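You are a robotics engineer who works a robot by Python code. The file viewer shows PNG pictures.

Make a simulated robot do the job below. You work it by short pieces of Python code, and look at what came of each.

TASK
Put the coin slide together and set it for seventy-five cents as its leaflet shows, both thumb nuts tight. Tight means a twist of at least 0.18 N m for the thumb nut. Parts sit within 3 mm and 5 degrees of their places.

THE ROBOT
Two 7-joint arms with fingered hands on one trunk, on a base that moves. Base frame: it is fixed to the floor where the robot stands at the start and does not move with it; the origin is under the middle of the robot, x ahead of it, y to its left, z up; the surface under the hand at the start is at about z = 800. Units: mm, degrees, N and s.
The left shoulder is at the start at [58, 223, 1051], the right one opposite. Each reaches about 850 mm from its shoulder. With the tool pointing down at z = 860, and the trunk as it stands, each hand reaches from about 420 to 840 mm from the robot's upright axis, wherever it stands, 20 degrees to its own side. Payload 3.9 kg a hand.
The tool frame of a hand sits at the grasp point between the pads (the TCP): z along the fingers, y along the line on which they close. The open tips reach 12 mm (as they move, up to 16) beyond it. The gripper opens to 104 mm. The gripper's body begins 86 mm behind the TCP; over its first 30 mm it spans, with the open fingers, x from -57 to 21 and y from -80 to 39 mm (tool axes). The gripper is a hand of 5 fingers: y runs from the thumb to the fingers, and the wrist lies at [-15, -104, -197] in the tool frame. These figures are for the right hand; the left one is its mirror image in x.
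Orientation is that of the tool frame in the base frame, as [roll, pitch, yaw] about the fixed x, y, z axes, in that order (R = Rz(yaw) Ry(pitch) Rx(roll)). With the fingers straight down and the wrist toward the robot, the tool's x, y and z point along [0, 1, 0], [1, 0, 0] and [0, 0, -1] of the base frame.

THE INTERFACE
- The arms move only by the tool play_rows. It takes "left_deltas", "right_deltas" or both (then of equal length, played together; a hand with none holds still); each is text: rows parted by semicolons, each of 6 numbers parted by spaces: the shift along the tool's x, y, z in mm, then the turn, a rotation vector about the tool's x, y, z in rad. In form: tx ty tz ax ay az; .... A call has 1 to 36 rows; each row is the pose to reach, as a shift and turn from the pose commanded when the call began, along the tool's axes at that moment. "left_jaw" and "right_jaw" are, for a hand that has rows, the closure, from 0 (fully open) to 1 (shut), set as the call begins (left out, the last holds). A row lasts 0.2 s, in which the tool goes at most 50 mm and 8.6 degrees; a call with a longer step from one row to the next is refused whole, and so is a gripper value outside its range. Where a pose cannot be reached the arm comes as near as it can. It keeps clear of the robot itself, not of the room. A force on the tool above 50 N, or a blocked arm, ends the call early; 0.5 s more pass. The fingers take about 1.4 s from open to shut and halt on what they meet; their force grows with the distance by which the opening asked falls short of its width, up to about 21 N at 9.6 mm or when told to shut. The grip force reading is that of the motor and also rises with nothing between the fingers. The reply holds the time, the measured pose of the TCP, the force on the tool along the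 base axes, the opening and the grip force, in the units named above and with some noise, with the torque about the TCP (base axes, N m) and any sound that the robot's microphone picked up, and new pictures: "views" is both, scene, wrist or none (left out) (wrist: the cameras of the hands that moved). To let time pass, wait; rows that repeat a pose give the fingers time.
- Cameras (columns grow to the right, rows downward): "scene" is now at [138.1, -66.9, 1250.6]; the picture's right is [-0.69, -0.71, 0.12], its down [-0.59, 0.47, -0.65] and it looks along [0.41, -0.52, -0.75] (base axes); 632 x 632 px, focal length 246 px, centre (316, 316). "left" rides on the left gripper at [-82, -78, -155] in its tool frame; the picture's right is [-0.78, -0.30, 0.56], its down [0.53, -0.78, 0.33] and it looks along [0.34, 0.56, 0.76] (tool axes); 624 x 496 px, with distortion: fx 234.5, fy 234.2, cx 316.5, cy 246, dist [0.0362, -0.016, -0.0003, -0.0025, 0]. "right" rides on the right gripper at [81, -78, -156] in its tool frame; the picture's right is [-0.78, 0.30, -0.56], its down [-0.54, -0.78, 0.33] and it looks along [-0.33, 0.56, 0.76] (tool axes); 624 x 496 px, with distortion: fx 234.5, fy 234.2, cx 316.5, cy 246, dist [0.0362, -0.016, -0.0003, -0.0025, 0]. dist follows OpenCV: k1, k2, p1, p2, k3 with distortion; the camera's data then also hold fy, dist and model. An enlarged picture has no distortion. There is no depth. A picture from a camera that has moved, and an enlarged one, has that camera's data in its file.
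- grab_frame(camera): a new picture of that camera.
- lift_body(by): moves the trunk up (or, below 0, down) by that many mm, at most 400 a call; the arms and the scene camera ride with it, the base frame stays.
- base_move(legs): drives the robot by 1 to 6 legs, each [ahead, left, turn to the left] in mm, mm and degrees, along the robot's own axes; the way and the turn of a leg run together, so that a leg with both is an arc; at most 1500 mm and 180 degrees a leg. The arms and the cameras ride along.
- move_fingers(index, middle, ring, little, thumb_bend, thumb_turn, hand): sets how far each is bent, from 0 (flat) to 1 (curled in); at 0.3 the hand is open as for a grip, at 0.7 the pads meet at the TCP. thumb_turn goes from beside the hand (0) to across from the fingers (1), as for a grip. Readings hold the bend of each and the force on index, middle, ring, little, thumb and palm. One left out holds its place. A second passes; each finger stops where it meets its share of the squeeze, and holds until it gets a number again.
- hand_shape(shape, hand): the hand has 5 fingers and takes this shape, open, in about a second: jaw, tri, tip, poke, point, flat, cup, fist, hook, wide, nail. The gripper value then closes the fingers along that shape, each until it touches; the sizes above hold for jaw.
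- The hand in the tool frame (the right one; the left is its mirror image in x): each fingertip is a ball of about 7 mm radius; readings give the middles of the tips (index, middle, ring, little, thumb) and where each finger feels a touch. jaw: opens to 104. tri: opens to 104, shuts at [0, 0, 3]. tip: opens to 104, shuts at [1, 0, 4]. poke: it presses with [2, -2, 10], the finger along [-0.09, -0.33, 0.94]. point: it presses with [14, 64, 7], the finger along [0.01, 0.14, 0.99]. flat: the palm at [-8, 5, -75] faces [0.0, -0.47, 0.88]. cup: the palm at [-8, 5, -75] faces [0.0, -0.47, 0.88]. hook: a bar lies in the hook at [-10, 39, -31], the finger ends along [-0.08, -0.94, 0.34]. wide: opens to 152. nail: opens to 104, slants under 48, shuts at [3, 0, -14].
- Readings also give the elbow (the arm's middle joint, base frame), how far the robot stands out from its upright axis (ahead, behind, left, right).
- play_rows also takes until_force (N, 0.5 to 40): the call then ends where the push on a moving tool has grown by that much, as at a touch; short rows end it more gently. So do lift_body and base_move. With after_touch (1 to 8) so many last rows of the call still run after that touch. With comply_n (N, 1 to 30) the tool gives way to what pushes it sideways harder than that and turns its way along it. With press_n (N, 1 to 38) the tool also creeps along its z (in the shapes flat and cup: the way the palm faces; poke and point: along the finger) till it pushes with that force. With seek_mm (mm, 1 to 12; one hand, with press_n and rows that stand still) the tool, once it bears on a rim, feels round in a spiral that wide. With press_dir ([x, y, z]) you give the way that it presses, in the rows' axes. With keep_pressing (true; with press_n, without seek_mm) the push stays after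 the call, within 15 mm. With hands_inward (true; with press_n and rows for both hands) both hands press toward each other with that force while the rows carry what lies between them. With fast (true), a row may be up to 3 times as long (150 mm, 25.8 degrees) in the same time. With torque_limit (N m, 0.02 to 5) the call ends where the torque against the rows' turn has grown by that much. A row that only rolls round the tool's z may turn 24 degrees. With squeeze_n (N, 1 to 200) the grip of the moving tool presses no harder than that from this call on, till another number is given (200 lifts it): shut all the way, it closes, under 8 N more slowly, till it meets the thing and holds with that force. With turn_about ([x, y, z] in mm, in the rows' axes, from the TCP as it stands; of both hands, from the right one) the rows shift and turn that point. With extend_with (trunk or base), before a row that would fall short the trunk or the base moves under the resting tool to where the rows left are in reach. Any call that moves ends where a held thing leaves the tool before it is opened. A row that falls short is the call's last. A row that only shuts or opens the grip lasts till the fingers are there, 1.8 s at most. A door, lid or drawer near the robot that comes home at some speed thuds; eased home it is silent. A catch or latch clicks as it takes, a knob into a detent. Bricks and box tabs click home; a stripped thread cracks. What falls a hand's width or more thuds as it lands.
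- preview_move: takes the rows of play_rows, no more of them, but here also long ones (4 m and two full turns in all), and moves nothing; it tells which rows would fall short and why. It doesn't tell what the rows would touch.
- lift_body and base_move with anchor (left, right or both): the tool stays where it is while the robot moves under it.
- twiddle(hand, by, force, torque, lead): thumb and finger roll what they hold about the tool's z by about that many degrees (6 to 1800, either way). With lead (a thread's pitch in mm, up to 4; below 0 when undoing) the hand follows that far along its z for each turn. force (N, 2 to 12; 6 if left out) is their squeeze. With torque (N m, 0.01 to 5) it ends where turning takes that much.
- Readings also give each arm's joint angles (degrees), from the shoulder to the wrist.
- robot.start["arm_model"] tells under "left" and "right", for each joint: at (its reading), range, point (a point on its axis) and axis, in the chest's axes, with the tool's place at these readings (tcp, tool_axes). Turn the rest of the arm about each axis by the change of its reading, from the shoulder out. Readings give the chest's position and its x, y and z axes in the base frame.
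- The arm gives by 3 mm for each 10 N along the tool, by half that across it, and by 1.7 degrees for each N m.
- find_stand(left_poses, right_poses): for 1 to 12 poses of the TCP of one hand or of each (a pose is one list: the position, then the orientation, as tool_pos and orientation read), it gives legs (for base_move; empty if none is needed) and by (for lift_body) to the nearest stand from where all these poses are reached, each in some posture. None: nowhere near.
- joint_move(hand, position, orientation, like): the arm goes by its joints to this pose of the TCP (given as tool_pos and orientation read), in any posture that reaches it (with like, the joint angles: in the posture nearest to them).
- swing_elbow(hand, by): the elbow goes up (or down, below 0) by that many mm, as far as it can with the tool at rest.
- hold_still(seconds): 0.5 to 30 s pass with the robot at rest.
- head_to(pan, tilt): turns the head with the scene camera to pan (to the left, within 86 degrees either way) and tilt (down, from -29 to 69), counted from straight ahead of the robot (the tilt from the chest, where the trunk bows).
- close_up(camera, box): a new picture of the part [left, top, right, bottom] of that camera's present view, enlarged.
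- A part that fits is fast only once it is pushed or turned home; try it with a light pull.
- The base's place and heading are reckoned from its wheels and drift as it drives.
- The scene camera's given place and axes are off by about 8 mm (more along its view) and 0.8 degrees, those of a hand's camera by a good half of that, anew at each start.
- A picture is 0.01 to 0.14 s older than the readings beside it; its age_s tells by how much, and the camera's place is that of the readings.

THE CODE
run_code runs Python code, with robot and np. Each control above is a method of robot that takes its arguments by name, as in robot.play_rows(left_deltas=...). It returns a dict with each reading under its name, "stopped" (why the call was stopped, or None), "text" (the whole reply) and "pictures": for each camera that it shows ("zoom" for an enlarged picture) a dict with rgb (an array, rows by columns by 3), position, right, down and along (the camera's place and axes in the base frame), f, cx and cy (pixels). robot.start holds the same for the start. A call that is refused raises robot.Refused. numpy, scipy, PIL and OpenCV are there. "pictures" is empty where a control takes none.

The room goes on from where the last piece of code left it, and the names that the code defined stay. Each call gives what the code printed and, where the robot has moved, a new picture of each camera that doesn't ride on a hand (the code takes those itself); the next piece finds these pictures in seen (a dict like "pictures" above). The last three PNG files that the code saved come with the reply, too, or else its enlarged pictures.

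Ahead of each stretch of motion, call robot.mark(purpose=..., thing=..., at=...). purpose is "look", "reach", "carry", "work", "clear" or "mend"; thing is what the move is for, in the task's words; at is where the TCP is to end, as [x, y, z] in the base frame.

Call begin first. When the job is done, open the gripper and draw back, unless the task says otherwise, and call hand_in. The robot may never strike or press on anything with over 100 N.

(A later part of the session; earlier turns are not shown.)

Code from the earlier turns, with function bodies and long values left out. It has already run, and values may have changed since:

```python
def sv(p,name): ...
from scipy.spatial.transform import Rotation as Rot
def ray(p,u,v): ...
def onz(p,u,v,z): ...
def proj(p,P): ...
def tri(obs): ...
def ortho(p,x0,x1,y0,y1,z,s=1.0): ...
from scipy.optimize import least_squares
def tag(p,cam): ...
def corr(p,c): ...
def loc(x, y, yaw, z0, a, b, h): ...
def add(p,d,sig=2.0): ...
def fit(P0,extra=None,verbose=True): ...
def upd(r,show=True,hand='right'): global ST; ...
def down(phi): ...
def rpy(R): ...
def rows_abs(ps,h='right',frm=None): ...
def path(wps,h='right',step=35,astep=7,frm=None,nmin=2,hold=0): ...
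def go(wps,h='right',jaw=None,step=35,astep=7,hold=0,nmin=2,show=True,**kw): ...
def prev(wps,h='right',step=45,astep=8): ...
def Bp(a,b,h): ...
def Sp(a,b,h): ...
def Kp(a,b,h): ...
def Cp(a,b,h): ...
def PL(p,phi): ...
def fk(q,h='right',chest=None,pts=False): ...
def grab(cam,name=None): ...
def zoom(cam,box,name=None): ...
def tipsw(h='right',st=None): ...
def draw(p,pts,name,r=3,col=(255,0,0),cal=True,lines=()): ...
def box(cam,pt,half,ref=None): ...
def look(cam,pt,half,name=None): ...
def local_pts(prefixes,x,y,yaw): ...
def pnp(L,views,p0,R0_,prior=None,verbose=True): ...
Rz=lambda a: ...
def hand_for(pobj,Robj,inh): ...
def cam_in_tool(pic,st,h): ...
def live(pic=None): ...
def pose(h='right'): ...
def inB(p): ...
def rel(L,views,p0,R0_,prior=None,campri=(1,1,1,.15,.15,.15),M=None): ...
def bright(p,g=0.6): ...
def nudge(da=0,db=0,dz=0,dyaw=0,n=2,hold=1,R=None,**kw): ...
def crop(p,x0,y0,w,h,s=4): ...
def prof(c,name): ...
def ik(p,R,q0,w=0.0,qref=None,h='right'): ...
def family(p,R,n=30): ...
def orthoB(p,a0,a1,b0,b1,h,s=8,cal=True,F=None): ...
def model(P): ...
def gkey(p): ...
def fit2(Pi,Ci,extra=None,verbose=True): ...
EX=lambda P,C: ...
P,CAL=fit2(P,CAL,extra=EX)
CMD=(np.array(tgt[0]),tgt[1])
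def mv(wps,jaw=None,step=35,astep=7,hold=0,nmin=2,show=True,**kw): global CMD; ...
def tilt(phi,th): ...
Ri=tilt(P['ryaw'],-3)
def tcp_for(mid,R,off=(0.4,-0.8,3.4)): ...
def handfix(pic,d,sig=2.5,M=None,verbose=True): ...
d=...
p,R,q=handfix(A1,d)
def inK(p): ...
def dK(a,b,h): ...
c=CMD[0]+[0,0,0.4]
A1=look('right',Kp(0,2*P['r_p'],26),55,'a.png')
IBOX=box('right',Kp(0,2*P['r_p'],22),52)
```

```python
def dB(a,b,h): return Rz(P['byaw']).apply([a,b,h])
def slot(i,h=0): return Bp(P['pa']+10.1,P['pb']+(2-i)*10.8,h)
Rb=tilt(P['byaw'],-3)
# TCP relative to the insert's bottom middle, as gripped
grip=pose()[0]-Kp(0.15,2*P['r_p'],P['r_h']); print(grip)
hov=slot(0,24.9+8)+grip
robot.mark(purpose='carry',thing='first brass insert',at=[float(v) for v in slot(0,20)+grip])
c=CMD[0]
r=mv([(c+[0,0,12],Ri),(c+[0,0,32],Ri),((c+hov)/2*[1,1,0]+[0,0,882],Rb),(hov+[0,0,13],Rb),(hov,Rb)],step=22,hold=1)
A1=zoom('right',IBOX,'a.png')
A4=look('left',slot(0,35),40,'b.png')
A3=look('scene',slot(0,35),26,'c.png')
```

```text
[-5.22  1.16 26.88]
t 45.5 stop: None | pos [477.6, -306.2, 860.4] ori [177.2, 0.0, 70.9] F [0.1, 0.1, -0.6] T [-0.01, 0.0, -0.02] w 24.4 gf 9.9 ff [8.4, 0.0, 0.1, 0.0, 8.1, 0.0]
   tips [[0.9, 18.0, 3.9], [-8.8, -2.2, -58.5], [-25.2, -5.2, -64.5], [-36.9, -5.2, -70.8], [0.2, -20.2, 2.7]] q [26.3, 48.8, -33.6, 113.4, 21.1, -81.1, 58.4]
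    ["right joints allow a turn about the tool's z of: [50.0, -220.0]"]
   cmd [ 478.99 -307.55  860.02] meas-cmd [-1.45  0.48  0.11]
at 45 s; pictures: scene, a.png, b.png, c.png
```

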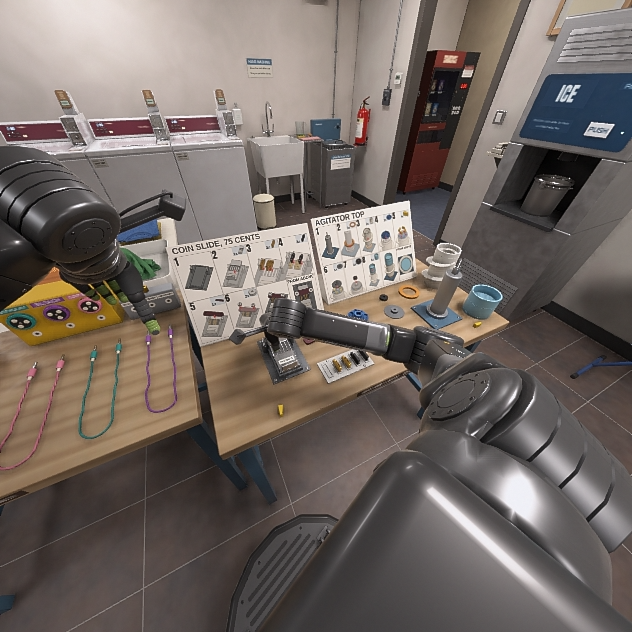

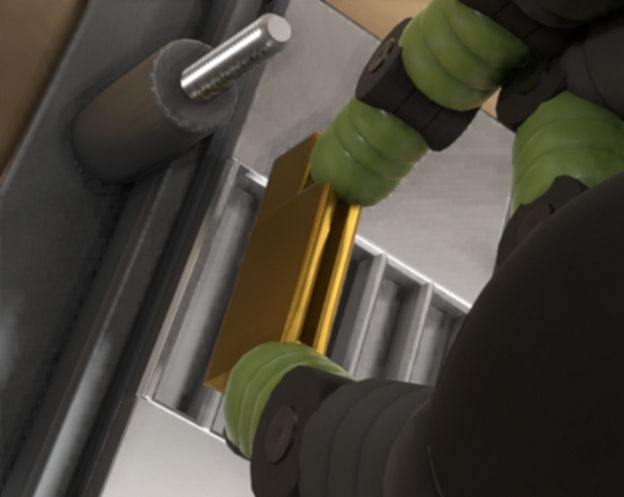

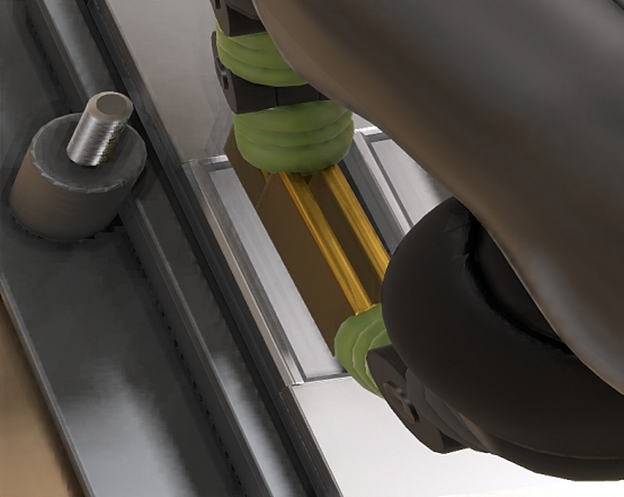

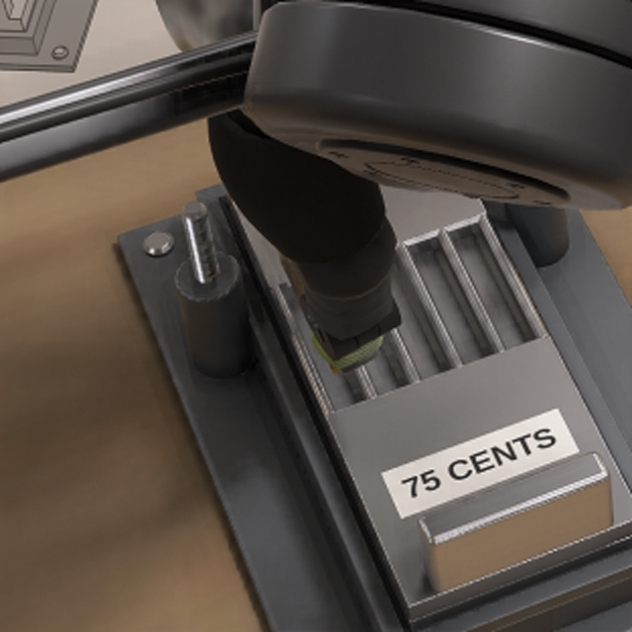

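```python
_model1=model
def model(P):
    m=_model1(P)
    o=loc(P['bx'],P['by'],P['byaw'],P['z0'],P['pa'],P['pb'],P['ph'])
    for k in range(6):
        for n,a in (('F',P['s_f']),('N',P['s_n'])):
            m['d%s%d'%(n,k)]=loc(o[0],o[1],P['byaw']+P['pyaw'],o[2],a,27-10.8*k,P['s_h'])
    return m
def insmodel(H=22.5):
    L={}
    for l,sb in (('L',3.3),('R',-3.3)):
        L['bN'+l]=np.array([-19.95,sb,0]); L['bF'+l]=np.array([19.95,sb,0])
        L['iN'+l]=np.array([-19.95,sb,H]); L['iF'+l]=np.array([7.55,sb,H])
        L['tN'+l]=np.array([7.55,sb,H-9]); L['tF'+l]=np.array([19.95,sb,H-9])
    return L
def resid(q,getp,d,s):
    r=[]
    for k,v in d.items():
        if isinstance(k,tuple):
            u=proj(q,[getp(k[0]),getp(k[1])]); t=(u[1]-u[0])/np.linalg.norm(u[1]-u[0])
            for w in np.atleast_2d(v): r.append(((w[0]-u[0][0])*t[1]-(w[1]-u[0][1])*t[0])/s)
        else: r+=list((proj(q,getp(k))[0]-v)/s)
    return r
def rel2(Lf,views,p0,R0_,prior=None,shape0=(),shapesd=(),campri=(1,1,1,.15,.15,.15),F=None):
    m=model(P); qs=[corr(v[0],CAL[v[0]['cam']]) for v in views]; ns=len(shape0); o=6+ns
    def res(x):
        R=Rot.from_rotvec(np.radians(x[3:6]))*R0_; L=Lf(*(np.array(shape0)+x[6:o])); r=list(x[6:o]/np.array(shapesd)) if ns else []
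        for i,(q,v) in enumerate(zip(qs,views)):
            c=x[o+6*i:o+6+6*i]; q=corr(q,c); r+=list(c/np.array(campri)); s=v[3] if len(v)>3 else 2
            r+=resid(q,lambda k:m[k],v[1],s)+resid(q,lambda k:p0+x[:3]+R.apply(L[k]),v[2],s)
        if prior is not None: r+=list(x[:6]/np.array(prior))
        return np.array(r)
    s=least_squares(res,np.zeros(o+6*len(views)),loss='soft_l1',f_scale=2)
    sd=np.sqrt(np.diag(np.linalg.pinv(s.jac.T@s.jac)))
    p=p0+s.x[:3]; R=Rot.from_rotvec(np.radians(s.x[3:6]))*R0_; sh=np.array(shape0)+s.x[6:o]
    print('in base',inB(p),'rpy',rpy(Rz(-P['byaw'])*R),'shape',sh,'sd',sd[:o],'rms',np.sqrt(np.mean(s.fun**2)).round(2),'cams',s.x[o:].reshape(-1,6).round(1).tolist())
    return p,R,[corr(q,s.x[o+6*i:o+6+6*i]) for i,q in enumerate(qs)],Lf(*sh)
def inslines(p,R,L):
    f=lambda ks:[p+R.apply(L[k]) for k in ks]
    return [f(['bNL','bFL','tFL','tNL','iFL','iNL','bNL']),f(['iFL','iFR','iNR','iNL'])]
def slotlines():
    m=model(P); return [[m['dF%d'%k],m['dN%d'%k]] for k in range(6)]+[[m['dF0'],m['dF5']],[m['dN0'],m['dN5']]]
vR=(A1,dict(pssFL=(231,158),pssNL=(137,396),studL=(280,29),dF3=(383,256),dF4=(430,286)),{'bNL':(205,383),'tFL':(316,133),'bFL':(274,163),'iFL':(329,184),'iFR':(362,205),('iFL','iNL'):[(284,338)],('iFR','iNR'):[(326,353)]},2.5)
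vL=(A4,dict(pssFL=(183,163),pssNL=(286,387),studL=(113,106)),{'bFL':(224,150),('bFL','bNL'):[(260,215),(333,348)],('iFL','iNL'):[(283,176),(355,312)],('iFR','iNR'):[(340,170),(387,258)]},2.5)
pi_,Ri_,qs,L=rel2(insmodel,[vR,vL],slot(0,33),Rz(P['byaw']),prior=(3,3,0.8,5,5,3),shape0=(22.5,),shapesd=(1,))
print('slot',inB(slot(0)))
draw(qs[0],[model(P)['studL']],'a.png',cal=False,lines=inslines(pi_,Ri_,L)+slotlines())
draw(bright(qs[1]),[model(P)['studL']],'b.png',cal=False,lines=inslines(pi_,Ri_,L)+slotlines())
```

```text
in base [10.62 20.05 33.4 ] rpy [-2.28  2.05  1.2 ] shape [21.76] sd [0.35 0.43 0.73 0.95 1.02 0.59 0.63] rms 0.7 cams [[-0.5, -1.3, 0.1, 0.1, 0.1, -0.1], [0.2, -0.2, -0.5, -0.0, 0.1, -0.1]]
slot [ 9.78 21.43  0.  ]
at 45 s; pictures: a.png, b.png
```

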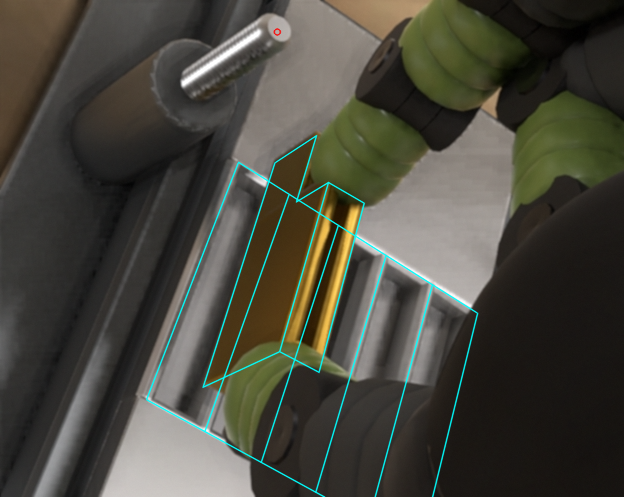

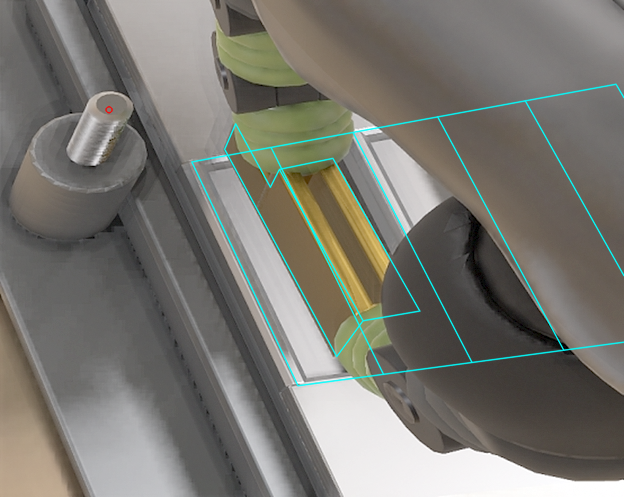

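```python
def correct(pobj,Robj,ptar,Rtar,frac=1.0):
    D=Rot.from_rotvec((Rtar*Robj.inv()).as_rotvec()*frac)
    return ptar+D.apply(CMD[0]-pobj),D*CMD[1]
Rslide=Rz(P['byaw']+P['pyaw'])
w=correct(pi_,Ri_,slot(0,27),Rslide,0.8)
r=mv([w],step=3,astep=1.5,hold=1)
A1=zoom('right',IBOX)
A4=look('left',slot(0,35),40)
draw(A1,[model(P)['studL']],'a.png',lines=[])
sv(bright(A4),'b.png')
```

```text
t 46.7 stop: None | pos [477.9, -306.6, 854.8] ori [175.3, -2.0, 69.9] F [-0.6, -0.2, -0.2] T [0.02, 0.0, 0.02] w 24.4 gf 10.6 ff [8.9, 0.0, 0.0, 0.1, 8.7, 0.0]
   tips [[1.6, 18.5, 4.4], [-8.8, -2.2, -58.5], [-24.9, -3.5, -64.9], [-36.9, -5.2, -70.8], [-0.2, -19.2, 2.7]] q [23.7, 49.0, -32.9, 113.9, 18.5, -78.3, 61.2]
    ["right joints allow a turn about the tool's z of: [50.0, -220.0]"]
   cmd [ 477.72 -306.4   853.45] meas-cmd [ 0.46 -0.28  0.72]
at 47 s; pictures: scene, a.png, b.png
```

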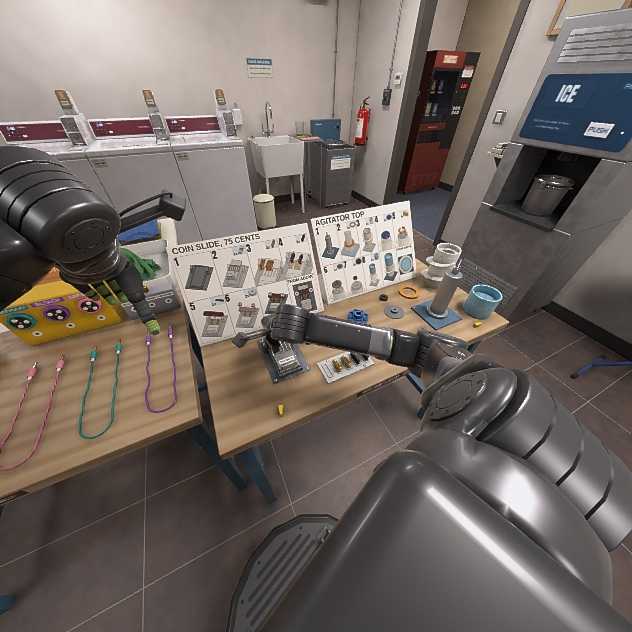

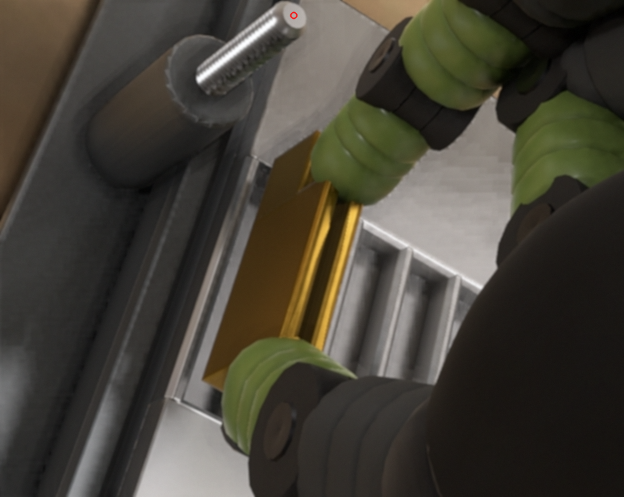

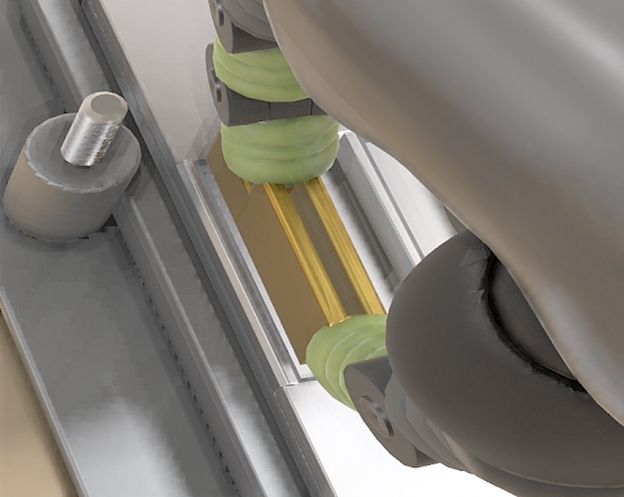

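```python
vR=(A1,dict(pssFL=(248,154),pssNL=(166,398),studL=(293,14),dF2=(363,222),dF3=(411,250),dF4=(458,278)),{'bNL':(203,380),'tFL':(317,131),'bFL':(275,162),'iFL':(329,182),'iFR':(362,204),('iFL','iNL'):[(282,335)],('iFR','iNR'):[(324,350)]},2.5)
vL=(A4,dict(pssFL=(177,163),pssNL=(279,387),studL=(107,106),dF2=(344,133)),{'bFL':(205,158),('bFL','bNL'):[(240,228),(303,362)],('iFL','iNL'):[(265,186),(330,322)],('iFR','iNR'):[(322,177),(386,305)]},2.5)
pi_,Ri_,qs,L=rel2(insmodel,[vR,vL],slot(0,27),Rz(P['byaw']),prior=(3,3,0.8,5,5,3),shape0=(22.2,),shapesd=(.7,))
print('slot',inB(slot(0)))
```

```text
in base [11.39 21.22 27.11] rpy [-0.03  0.21 -0.5 ] shape [21.76] sd [0.37 0.41 0.69 0.94 1.   0.57 0.54] rms 0.69 cams [[0.2, -0.1, 0.3, 0.1, 0.0, -0.1], [0.1, -0.1, -0.4, -0.0, 0.1, -0.1]]
slot [ 9.78 21.43  0.  ]
at 47 s; pictures: none, as the robot has not moved
```

```python
c,Rc=CMD
d=dB(-1.5,0.2,0)
r=mv([(c+d+[0,0,-0.8],Rc),(c+d+[0,0,-11],Rc)],step=1.3,until_force=3)
A1=zoom('right',IBOX,'a.png')
A4=look('left',slot(0,35),40); sv(bright(A4),'b.png')
```

```text
t 49.6 stop: stopped in row 11 (right hand): the force on the tool changed by as much as was asked; the commanded pose now lies on the row's line, as far along as the tool got | pos [476.6, -305.8, 843.5] ori [175.3, -2.0, 69.9] F [0.5, 0.6, 0.8] T [0.0, -0.05, 0.02] w 23.9 gf 10.7 ff [10.6, 0.0, 0.0, 0.1, 8.3, 0.0]
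   tips [[1.5, 18.7, 3.9], [-8.8, -2.2, -58.5], [-24.9, -3.5, -64.9], [-36.9, -5.2, -70.8], [0.4, -19.3, 3.4]] q [23.0, 49.2, -34.0, 113.2, 17.6, -76.7, 62.2]
    ["right joints allow a turn about the tool's z of: [110.0, -220.0]", "stopped in row 11 (right hand): the force on the tool changed by as much as was asked; the commanded pose now lies on the row's line, as far along as the tool got"]
   cmd [ 476.37 -305.72  844.23] meas-cmd [ 0.78 -1.21  0.02]
at 50 s; pictures: scene, a.png, b.png
```

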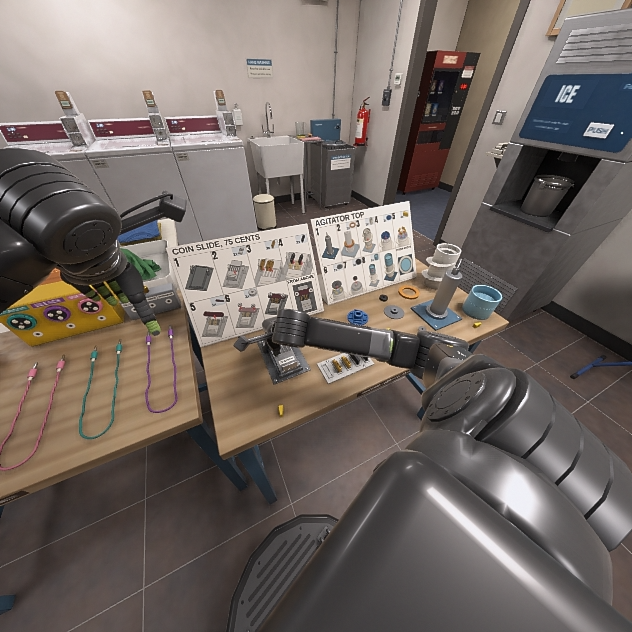

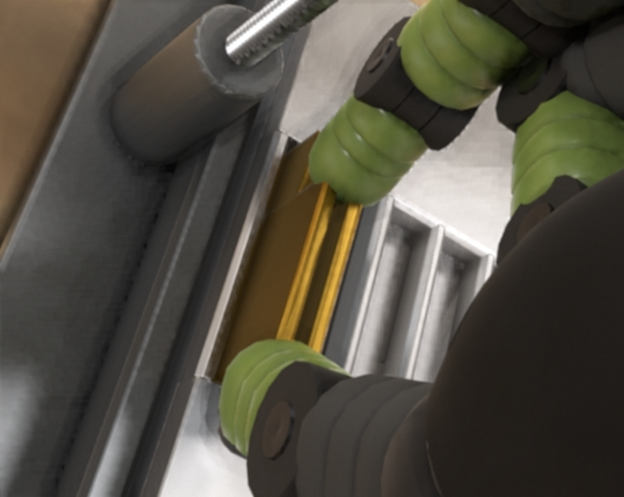

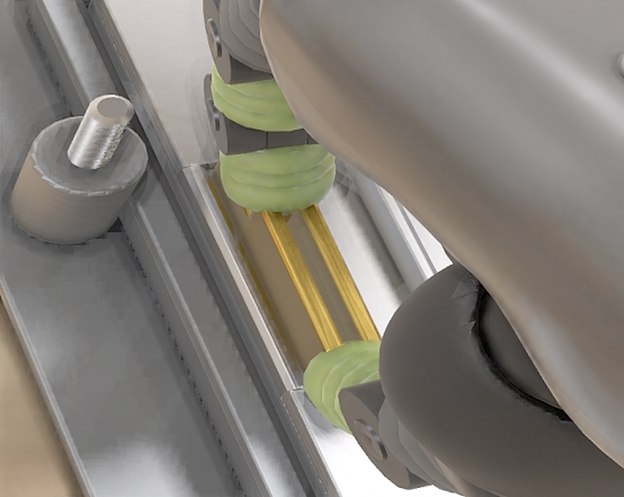

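```python
G0=np.array([327.61,-377.08,829.3])
def gK(i): return G0+dK(0,-i*P['r_p'],0)
def release_and_go(i,name):
    c,Rc=CMD
    robot.mark(purpose='clear',thing='insert',at=[float(v) for v in c+[0,0,20]])
    mv([(c+[0,0,0.3],Rc)],jaw=0.66,show=False)
    robot.mark(purpose='reach',thing=name,at=[float(v) for v in gK(i)])
    g=gK(i)
    return mv([(c+[0,0,10],Rc),(c+[0,0,24]+dB(-3,-2,0),Rc),((c+g)/2*[1,1,0]+[0,0,874],Ri),(g+[0,0,28],Ri),(g+[0,0,12],Ri)],step=30,hold=1)
r=release_and_go(1,'second brass insert')
A1=look('right',Kp(0,P['r_p'],26),55,'a.png')
draw(A1,[v for k,v in model(P).items() if k[:2] in('i2','t2','i1','t1','rp')],'c.png')
A4=look('left',slot(1,30),40); sv(bright(A4),'b.png')
```

```text
cmd [ 476.37 -305.72  844.53] meas-cmd [ 0.78 -1.13 -0.76]
t 54.0 stop: None | pos [313.7, -405.1, 841.8] ori [176.9, 0.0, 70.9] F [0.4, 0.6, -0.3] T [0.0, 0.0, -0.03] w 35.6 gf 0.1 ff [0.0, 0.1, 0.0, 0.0, 0.0, 0.1]
   tips [[0.8, 24.5, 4.6], [-9.0, -3.2, -48.0], [-24.9, -6.7, -54.9], [-37.0, -8.8, -62.1], [-0.3, -26.4, 2.9]] q [-14.0, 99.0, -30.8, 132.5, 8.5, -49.8, 105.8]
    ["right joints allow a turn about the tool's z of: [100.0, -330.0]"]
   cmd [ 317.76 -405.58  841.3 ] meas-cmd [-3.07 -0.28  1.35]
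at 54 s; pictures: scene, a.png, c.png, b.png
```

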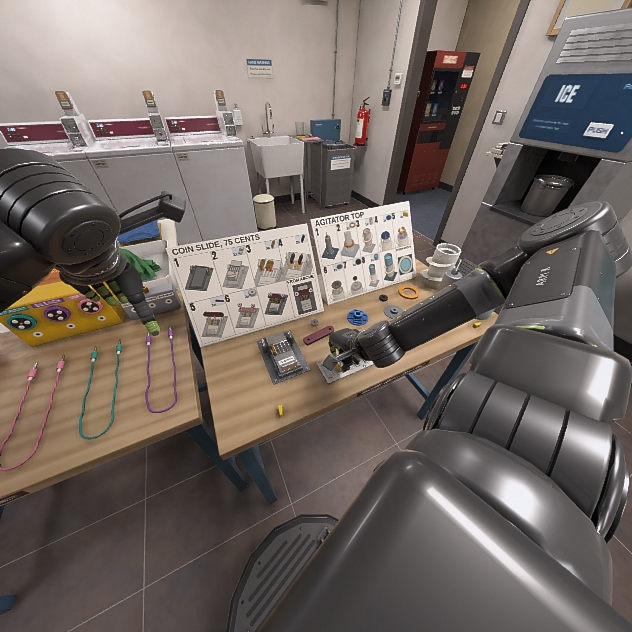

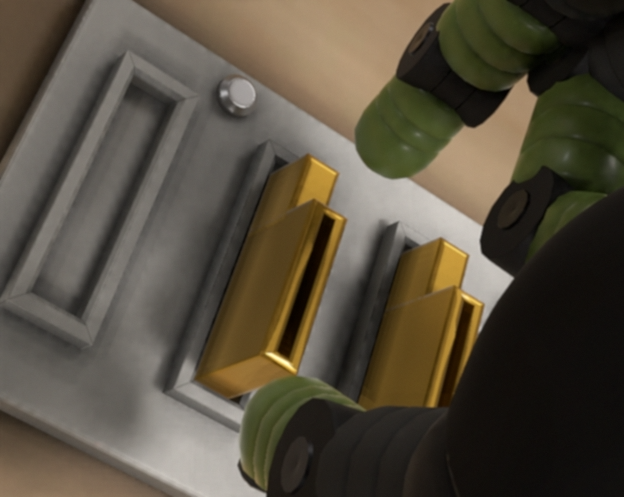

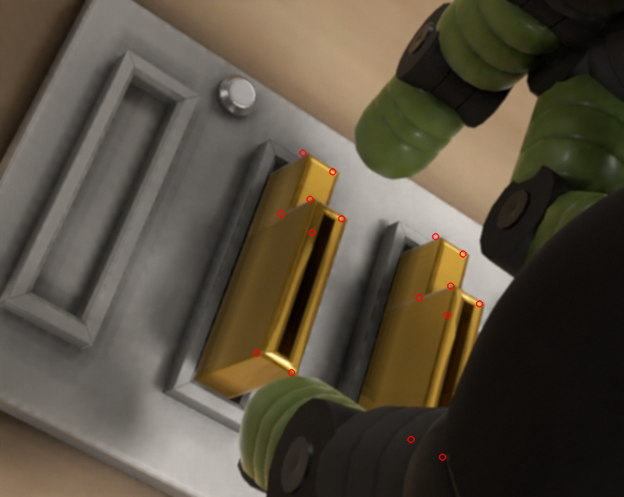

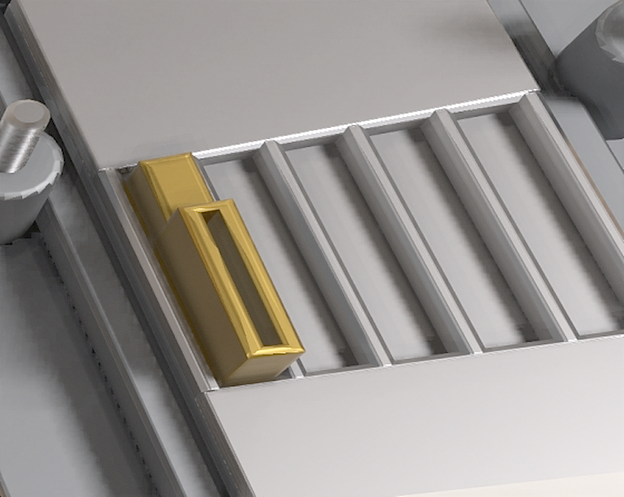

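```python
d=dict(t1FL=(308,154),t1FR=(339,173),i1FL=(314,199),i1FR=(347,219),i1NL=(263,352),i1NR=(296,373),t2FL=(441,237),t2FR=(469,255),i2FL=(454,286),i2FR=(484,305))
p,R,q=handfix(A1,d)
TIPS=np.array([[0.7,18.3,4.0],[0.2,-19.7,2.8]])
t=inK(p+R.apply(TIPS)); print(t,P['r_p'])
```

```text
hand [ 315.66 -405.61  843.38] [176.78   0.05  70.81] fix [-0.01  1.   -0.12  0.02  0.    0.04] rms 0.33 actual-cmd [-2.1  -0.03  2.08]
[[ 10.8   30.59  40.18]
 [-27.21  30.18  39.24]] 30.155125124144938
at 54 s; pictures: none, as the robot has not moved
```

```python
def descend_pick(t,i,zt=27.0):
    d=dK(-6.05-t[:,0].mean(),(2-i)*P['r_p']-t[:,1].mean(),0); c=CMD[0]+d
    r=mv([(c+[0,0,-4],Ri),(c+[0,0,zt-t[0,2]],Ri)],step=3,until_force=2.5,hold=1)
    A=look('right',Kp(0,(2-i)*P['r_p'],26),55)
    draw(A,[v for k,v in model(P).items() if k[:2] in('i%d'%i,'t%d'%i)],'a.png'); return A
A1=descend_pick(t,1)
print(inK(tipsw()[[0,4]]))
```

```text
t 55.8 stop: None | pos [318.0, -405.1, 828.9] ori [176.9, 0.0, 70.8] F [-0.3, 0.3, -0.3] T [-0.02, 0.02, 0.0] w 35.6 gf 0.1 ff [0.1, 0.0, 0.0, 0.0, 0.0, 0.1]
   tips [[0.8, 24.5, 4.6], [-9.0, -3.2, -48.0], [-24.9, -6.7, -54.9], [-37.0, -8.8, -62.1], [-0.3, -26.4, 2.9]] q [-14.8, 94.6, -29.5, 130.4, 8.4, -50.3, 102.2]
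    ["right joints allow a turn about the tool's z of: [100.0, -330.0]"]
   cmd [ 319.72 -406.5   828.12] meas-cmd [-1.1   0.67  0.93]
[[ 19.06  31.93  25.4 ]
 [-31.86  30.95  24.34]]
at 56 s; pictures: scene, a.png
```

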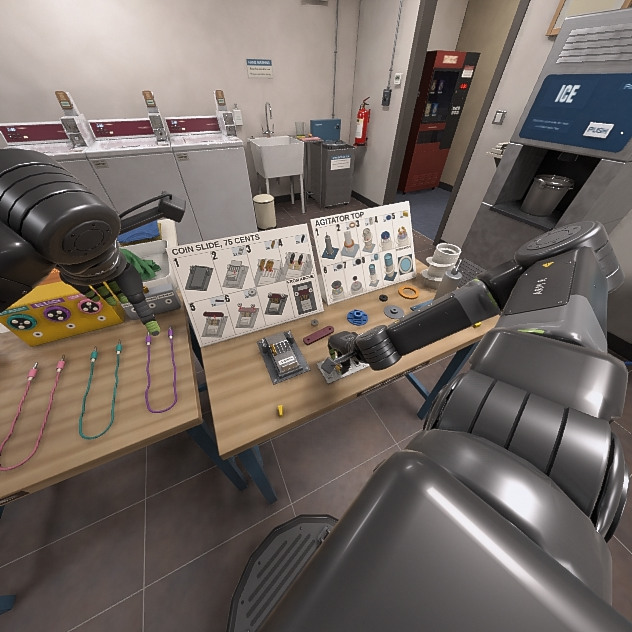

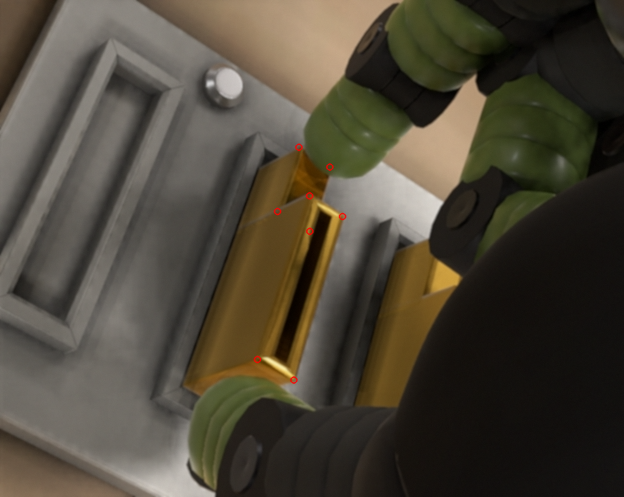

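```python
def pinch(dz=1.0):
    r=mv([(CMD[0]+[0,0,dz],Ri)],jaw=1.0,squeeze_n=10)
    return r
r=pinch(1.1)
A1=zoom('right',IBOX,'a.png')
```

```text
t 56.9 stop: None | pos [317.3, -406.1, 829.8] ori [176.8, -0.2, 70.8] F [0.3, 0.5, 3.5] T [-0.02, -0.02, 0.0] w 29.1 gf 6.0 ff [5.3, 0.1, 0.0, 0.0, 3.1, 0.0]
   tips [[-0.2, 18.8, 3.0], [-7.9, -3.9, -51.4], [-25.0, -6.5, -58.4], [-36.1, -7.7, -64.6], [-0.1, -20.9, 1.9]] q [-14.7, 95.1, -29.8, 130.6, 8.1, -50.2, 102.8]
    ["right joints allow a turn about the tool's z of: [100.0, -330.0]"]
   cmd [ 319.72 -406.5   829.22] meas-cmd [-2.3   0.08  0.66]
at 57 s; pictures: scene, a.png
```

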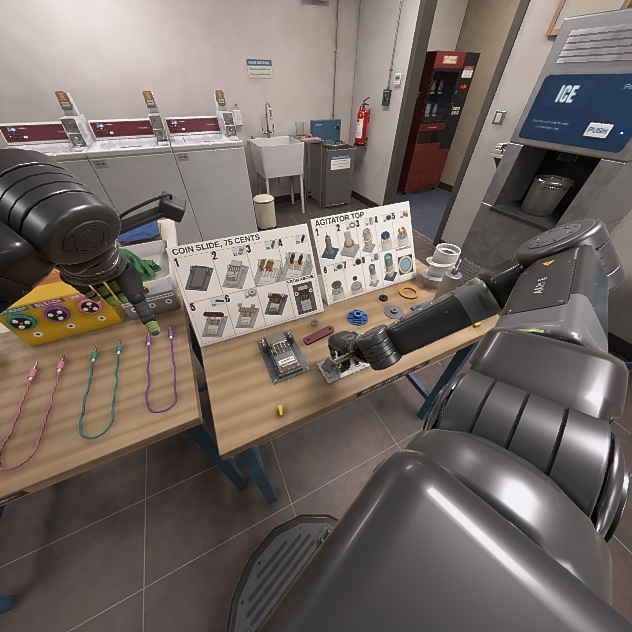

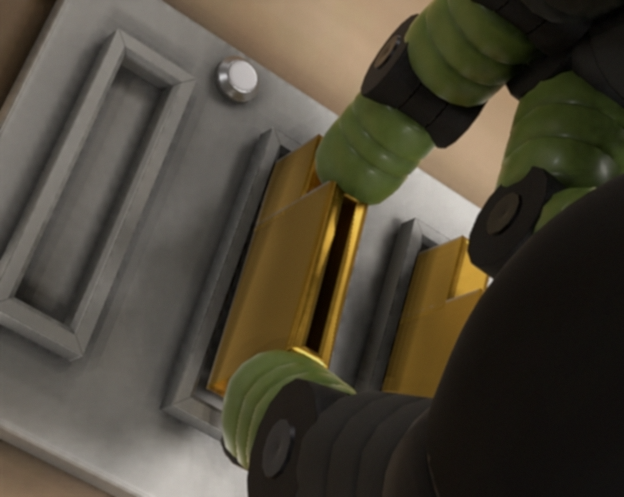

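```python
r=mv([(CMD[0]+[0,0,0.6],Ri)],jaw=1.0,squeeze_n=10,hold=1)
A1=zoom('right',IBOX,'a.png')
```

```text
t 57.8 stop: None | pos [317.7, -406.1, 830.0] ori [176.9, 0.0, 70.9] F [-1.7, 0.6, 1.3] T [0.01, -0.02, 0.01] w 25.5 gf 10.2 ff [9.0, 0.0, 0.0, 0.1, 10.0, 0.0]
   tips [[-0.9, 17.8, 3.6], [-8.1, -2.4, -58.4], [-25.2, -5.2, -65.8], [-37.2, -6.3, -70.6], [0.2, -19.8, 2.6]] q [-14.6, 95.1, -29.6, 130.5, 8.6, -50.2, 102.4]
    ["right joints allow a turn about the tool's z of: [100.0, -330.0]"]
   cmd [ 319.72 -406.5   829.82] meas-cmd [-1.04  0.15  0.4 ]
at 58 s; pictures: scene, a.png
```

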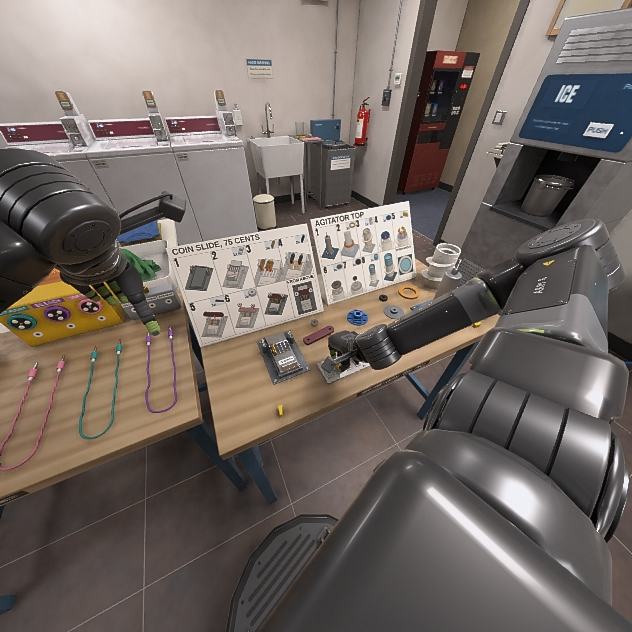

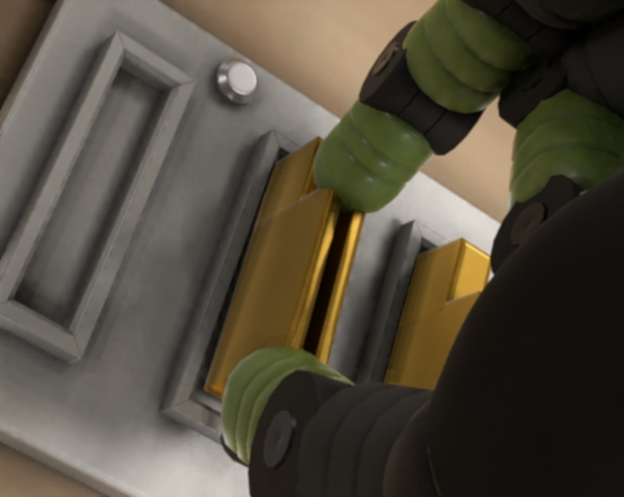

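```python
PL0=(np.array([476.4,-305.7,844.2]),Rot.from_euler('xyz',[175.3,-2.0,69.9],degrees=True))
def carry_to(k,name,z=855.5,Rp=None,off=(0,0,0),top=882):
    Rp=Rp or PL0[1]
    hov=PL0[0]+dB(0,-10.8*k,0)+dB(*off); robot.mark(purpose='carry',thing=name,at=[float(v) for v in hov])
    hov[2]=z; c=CMD[0]
    r=mv([(c+[0,0,12],Ri),(c+[0,0,32],Ri),((c+hov)/2*[1,1,0]+[0,0,top],Rp),(hov*[1,1,0]+[0,0,max(z+14,top-8)],Rp),(hov,Rp)],step=22,hold=2)
    A=zoom('right',IBOX,'a.png'); B=look('left',slot(k,35),40); sv(bright(B),'b.png')
    m=model(P)
    for X in (A,B):
        q=corr(X,CAL[X['cam']]); print({k:np.round(proj(q,v)[0]).astype(int).tolist() for k,v in m.items() if k[:2] in('dF','dN') or k[:3] in ('pss','stu')})
    return A,B
A1,A4=carry_to(2,'second brass insert')
```

```text
t 60.6 stop: None | pos [469.8, -325.5, 856.8] ori [175.4, -2.2, 69.8] F [0.1, -0.7, -0.2] T [-0.04, 0.0, -0.02] w 25.3 gf 10.1 ff [9.4, 0.1, 0.0, 0.0, 9.0, 0.1]
   tips [[-0.9, 17.8, 3.6], [-8.1, -2.4, -58.4], [-25.0, -4.0, -64.9], [-37.2, -6.3, -70.6], [0.2, -19.8, 2.6]] q [19.9, 51.5, -28.8, 114.6, 20.3, -75.9, 59.8]
    ["right joints allow a turn about the tool's z of: [50.0, -220.0]"]
   cmd [ 469.3 -326.1  855.5] meas-cmd [ 0.57 -0.45  0.7 ]
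{'studL': [159, -65], 'studR': [600, 208], 'pssNL': [34, 323], 'pssNR': [351, 483], 'pssFL': [134, 84], 'pssFR': [409, 244], 'dF0': [140, 88], 'dN0': [41, 327], 'dF1': [196, 120], 'dN1': [106, 359], 'dF2': [250, 152], 'dN2': [168, 391], 'dF3': [303, 182], 'dN3': [229, 422], 'dF4': [354, 212], 'dN4': [287, 451], 'dF5': [404, 241], 'dN5': [344, 480]}
{'studL': [27, 138], 'studR': [746, -7], 'pssNL': [206, 413], 'pssNR': [684, 348], 'pssFL': [100, 192], 'pssFR': [542, 110], 'dF0': [109, 190], 'dN0': [216, 412], 'dF1': [188, 175], 'dN1': [301, 400], 'dF2': [270, 160], 'dN2': [389, 388], 'dF3': [354, 145], 'dN3': [480, 376], 'dF4': [441, 129], 'dN4': [575, 363], 'dF5': [531, 112], 'dN5': [673, 350]}
at 61 s; pictures: scene, a.png, b.png
```

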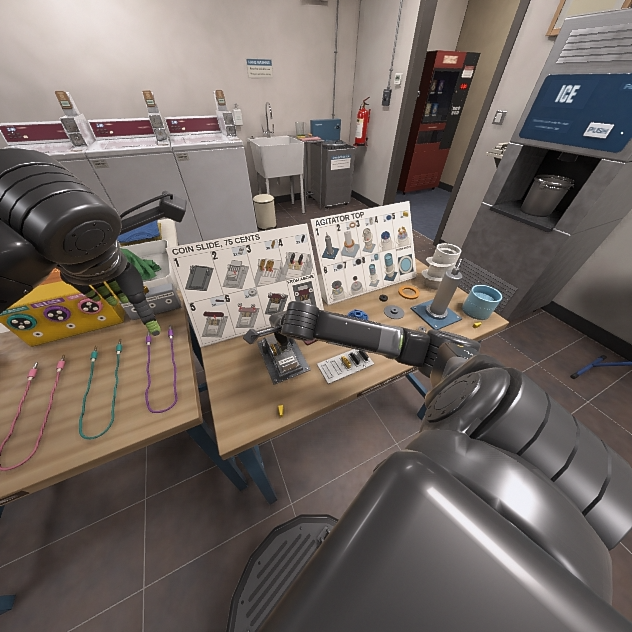

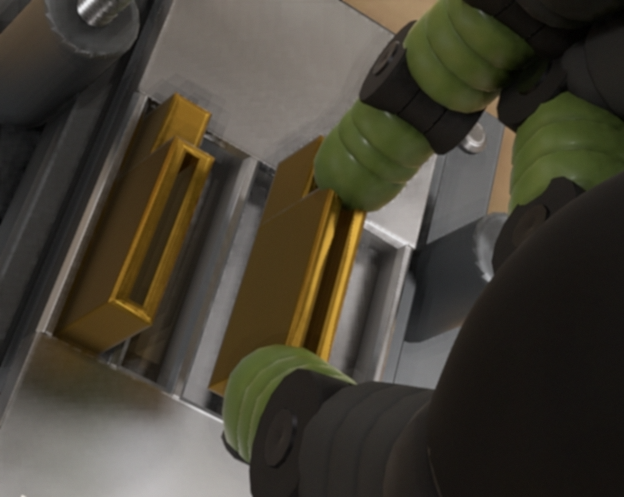

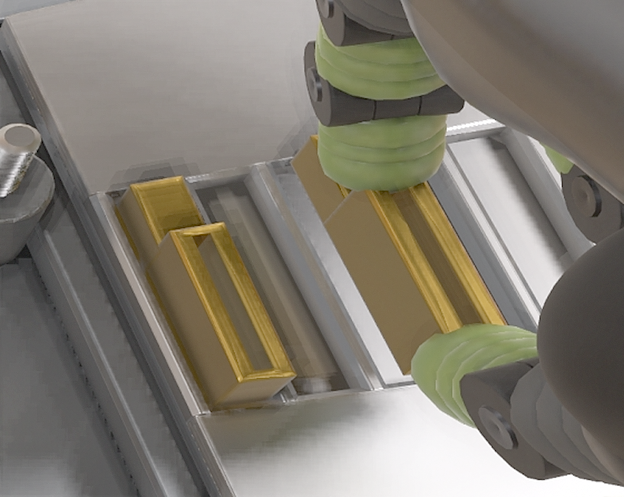

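```python
vR=(A1,dict(pssFL=(136,91),pssNL=(37,331),dF2=(252,160),dN2=(174,397),pssFR=(414,249)),{'bNL':(208,389),'tFL':(320,137),'bFL':(278,166),'iFL':(332,188),('iFL','iNL'):[(287,343)],('iFR','iNR'):[(366,213),(329,360)]},2.5)
vL=(A4,dict(pssFL=(90,196),pssNL=(196,417),studL=(19,136),dF2=(258,165),dN2=(378,389),dF4=(434,135)),{'bFL':(292,161),'tFL':(313,136),('bFL','bNL'):[(325,225),(403,372)],('iFL','iNL'):[(370,195),(443,332)],('iFR','iNR'):[(427,184),(507,323)]},2.5)
pi_,Ri_,qs,L=rel2(insmodel,[vR,vL],slot(2,29.3),Rz(P['byaw']),prior=(3,3,0.8,5,5,3),shape0=(22.,),shapesd=(.5,))
print('slot',inB(slot(2)))
```

```text
in base [ 9.62 -0.78 29.48] rpy [-0.27 -0.04  0.01] shape [21.91] sd [0.31 0.4  0.68 0.82 1.04 0.53 0.42] rms 0.58 cams [[-0.6, -0.8, 0.0, 0.1, -0.0, 0.1], [0.4, -0.1, -0.4, -0.0, 0.1, -0.1]]
slot [ 9.78 -0.17  0.  ]
at 61 s; pictures: none, as the robot has not moved
```

```python
def insert(pi_,k,da=0,db=0):
    c,Rc=CMD; e=inB(slot(k))-inB(pi_); d=dB(e[0]+da,e[1]+db,0); dz=-(inB(pi_)[2]-15.5)
    r=mv([(c+d+[0,0,-2],Rc),(c+d+[0,0,dz],Rc)],step=1.5,until_force=3)
    print('went down',c[2]-CMD[0][2],'bottom at',inB(pi_)[2]-(c[2]-CMD[0][2]))
    A=zoom('right',IBOX,'a.png'); B=look('left',slot(k,35),40); sv(bright(B),'b.png')
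    return A,B
A1,A4=insert(pi_,2)
```

```text
t 63.4 stop: stopped in row 11 (right hand): the force on the tool changed by as much as was asked; the commanded pose now lies on the row's line, as far along as the tool got | pos [470.5, -325.8, 844.1] ori [175.4, -2.3, 69.8] F [-0.4, 0.3, 2.4] T [-0.01, -0.05, 0.0] w 25.7 gf 10.1 ff [11.9, 0.1, 0.0, 0.0, 8.8, 0.1]
   tips [[-0.9, 17.8, 3.6], [-8.1, -2.4, -58.4], [-25.0, -4.0, -64.9], [-37.2, -6.3, -70.6], [-1.0, -19.3, 3.1]] q [18.9, 50.9, -29.2, 113.7, 18.9, -74.4, 60.1]
    ["right joints allow a turn about the tool's z of: [60.0, -220.0]", "stopped in row 11 (right hand): the force on the tool changed by as much as was asked; the commanded pose now lies on the row's line, as far along as the tool got"]
   cmd [ 469.66 -325.58  844.23] meas-cmd [ 0.45 -0.95  0.03]
went down 11.266225083757604 bottom at 18.214279872476936
at 63 s; pictures: scene, a.png, b.png
```

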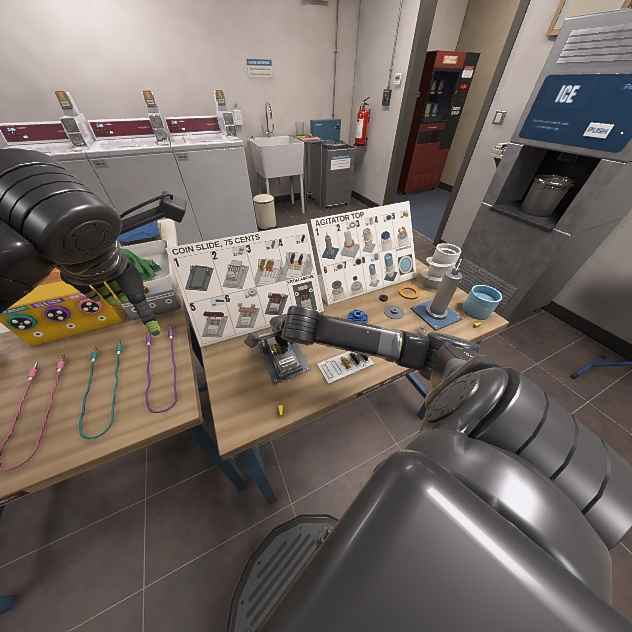

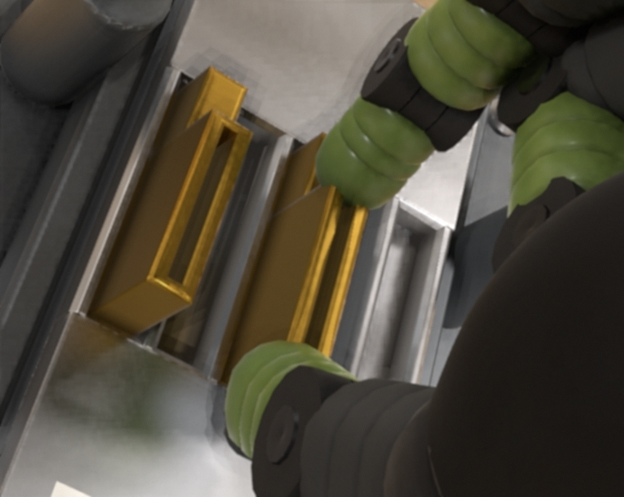

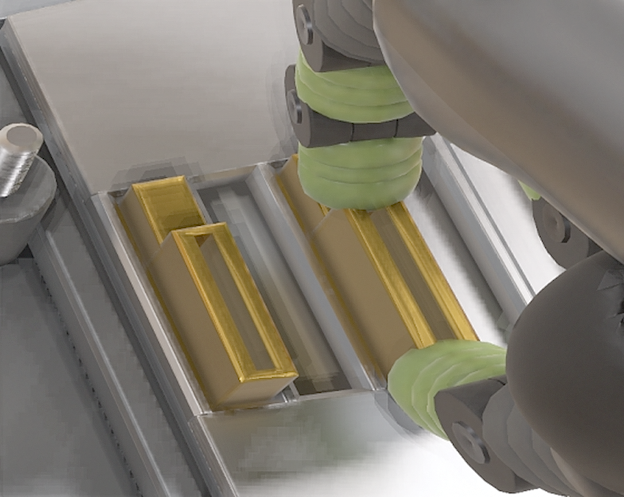

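```python
G0=np.array([319.72,-406.5,829.8])+dK(0,P['r_p'],0)
r=release_and_go(2,'third brass insert')
def hoverpics(i):
    A=look('right',Kp(0,(2-i)*P['r_p'],26),55,'a.png'); q=corr(A,CAL['right'])
    print({k:np.round(proj(q,v)[0]).astype(int).tolist() for k,v in model(P).items() if k[:2] in('i%d'%i,'t%d'%i,'i%d'%(i+1),'t%d'%(i+1),'rp')})
    B=look('left',slot(2,30),40); sv(bright(B),'b.png'); return A,B
A1,A4=hoverpics(2)
```

```text
cmd [ 469.66 -325.58  844.53] meas-cmd [-0.09 -0.85 -0.96]
t 67.7 stop: None | pos [309.4, -434.1, 840.6] ori [177.2, -0.3, 71.0] F [0.3, -0.1, -0.5] T [-0.01, -0.02, -0.01] w 33.9 gf 0.1 ff [0.0, 0.0, 0.0, 0.0, 0.0, 0.0]
   tips [[0.3, 24.9, 4.0], [-9.4, -4.5, -48.3], [-24.6, -7.1, -55.2], [-36.7, -8.1, -62.5], [0.6, -24.8, 3.0]] q [-9.1, 103.6, -39.3, 129.3, 4.8, -42.4, 111.4]
    ["right joints allow a turn about the tool's z of: [110.0, -340.0]"]
   cmd [ 309.87 -435.    841.8 ] meas-cmd [-0.18 -0.21 -1.21]
{'rpNL': [-307, 254], 'i2NL': [253, 356], 't2NL': [278, 212], 'i3NL': [410, 443], 't3NL': [418, 296], 'rpNR': [528, 669], 'i2NR': [288, 376], 't2NR': [310, 231], 'i3NR': [442, 461], 't3NR': [447, 313], 'rpFL': [-63, -122], 'i2FL': [307, 197], 't2FL': [300, 149], 'i3FL': [451, 285], 't3FL': [435, 233], 'rpFR': [596, 298], 'i2FR': [340, 217], 't2FR': [331, 168], 'i3FR': [480, 303], 't3FR': [463, 251]}
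at 68 s; pictures: scene, a.png, b.png
```

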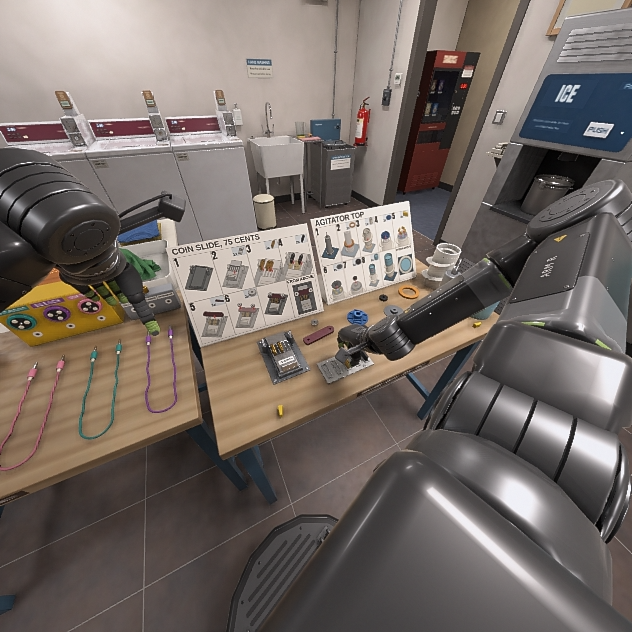

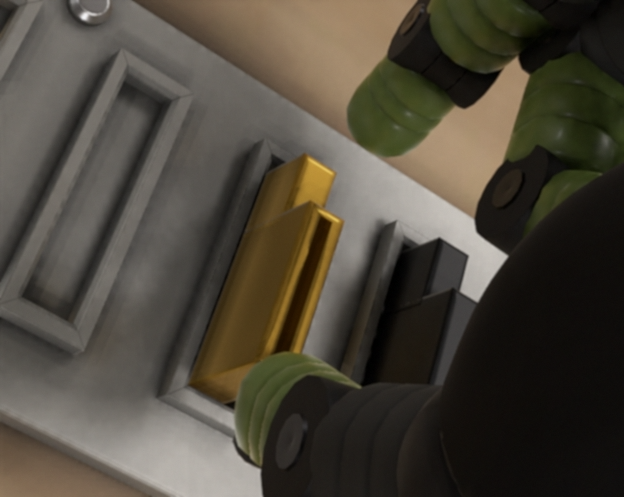

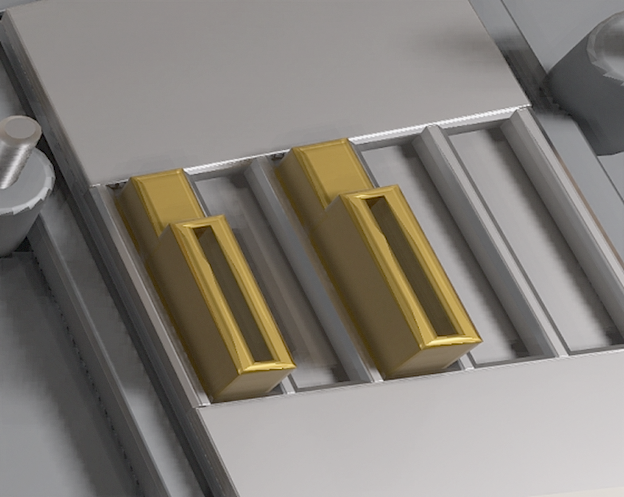

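```python
d=dict(t2FL=(305,154),t2FR=(337,174),i2FL=(311,201),i2FR=(344,222),t3FL=(439,238),t3FR=(468,256),i3FL=(453,288))
p,R,q=handfix(A1,d)
TIPS=np.array([[0.3,18.2,3.8],[0.1,-19.7,2.8]])
t=inK(p+R.apply(TIPS)); print(t)
A1=descend_pick(t,2,27.6)
print(inK(tipsw()[[0,4]]))
```

```text
hand [ 310.59 -435.46  840.59] [177.08  -0.06  70.81] fix [ 0.62  0.86  0.02  0.01 -0.01  0.02] rms 0.39 actual-cmd [ 0.72 -0.46 -1.21]
[[ 15.63   0.33  37.49]
 [-22.28   0.21  36.56]]
t 69.3 stop: None | pos [306.2, -434.9, 830.3] ori [177.2, -0.2, 71.0] F [-0.9, -0.3, 0.0] T [0.0, 0.03, -0.01] w 33.9 gf 0.1 ff [0.1, 0.0, 0.0, 0.0, 0.0, 0.0]
   tips [[0.3, 24.9, 4.0], [-9.4, -4.5, -48.3], [-24.6, -7.1, -55.2], [-36.7, -8.1, -62.5], [0.6, -24.8, 3.0]] q [-9.4, 101.9, -40.0, 128.8, 3.2, -43.0, 111.3]
    ["right joints allow a turn about the tool's z of: [110.0, -330.0]"]
   cmd [ 307.21 -434.37  831.91] meas-cmd [-0.71 -0.85 -0.48]
[[ 17.99  -0.5   27.29]
 [-31.7   -0.25  25.86]]
at 69 s; pictures: scene, a.png
```

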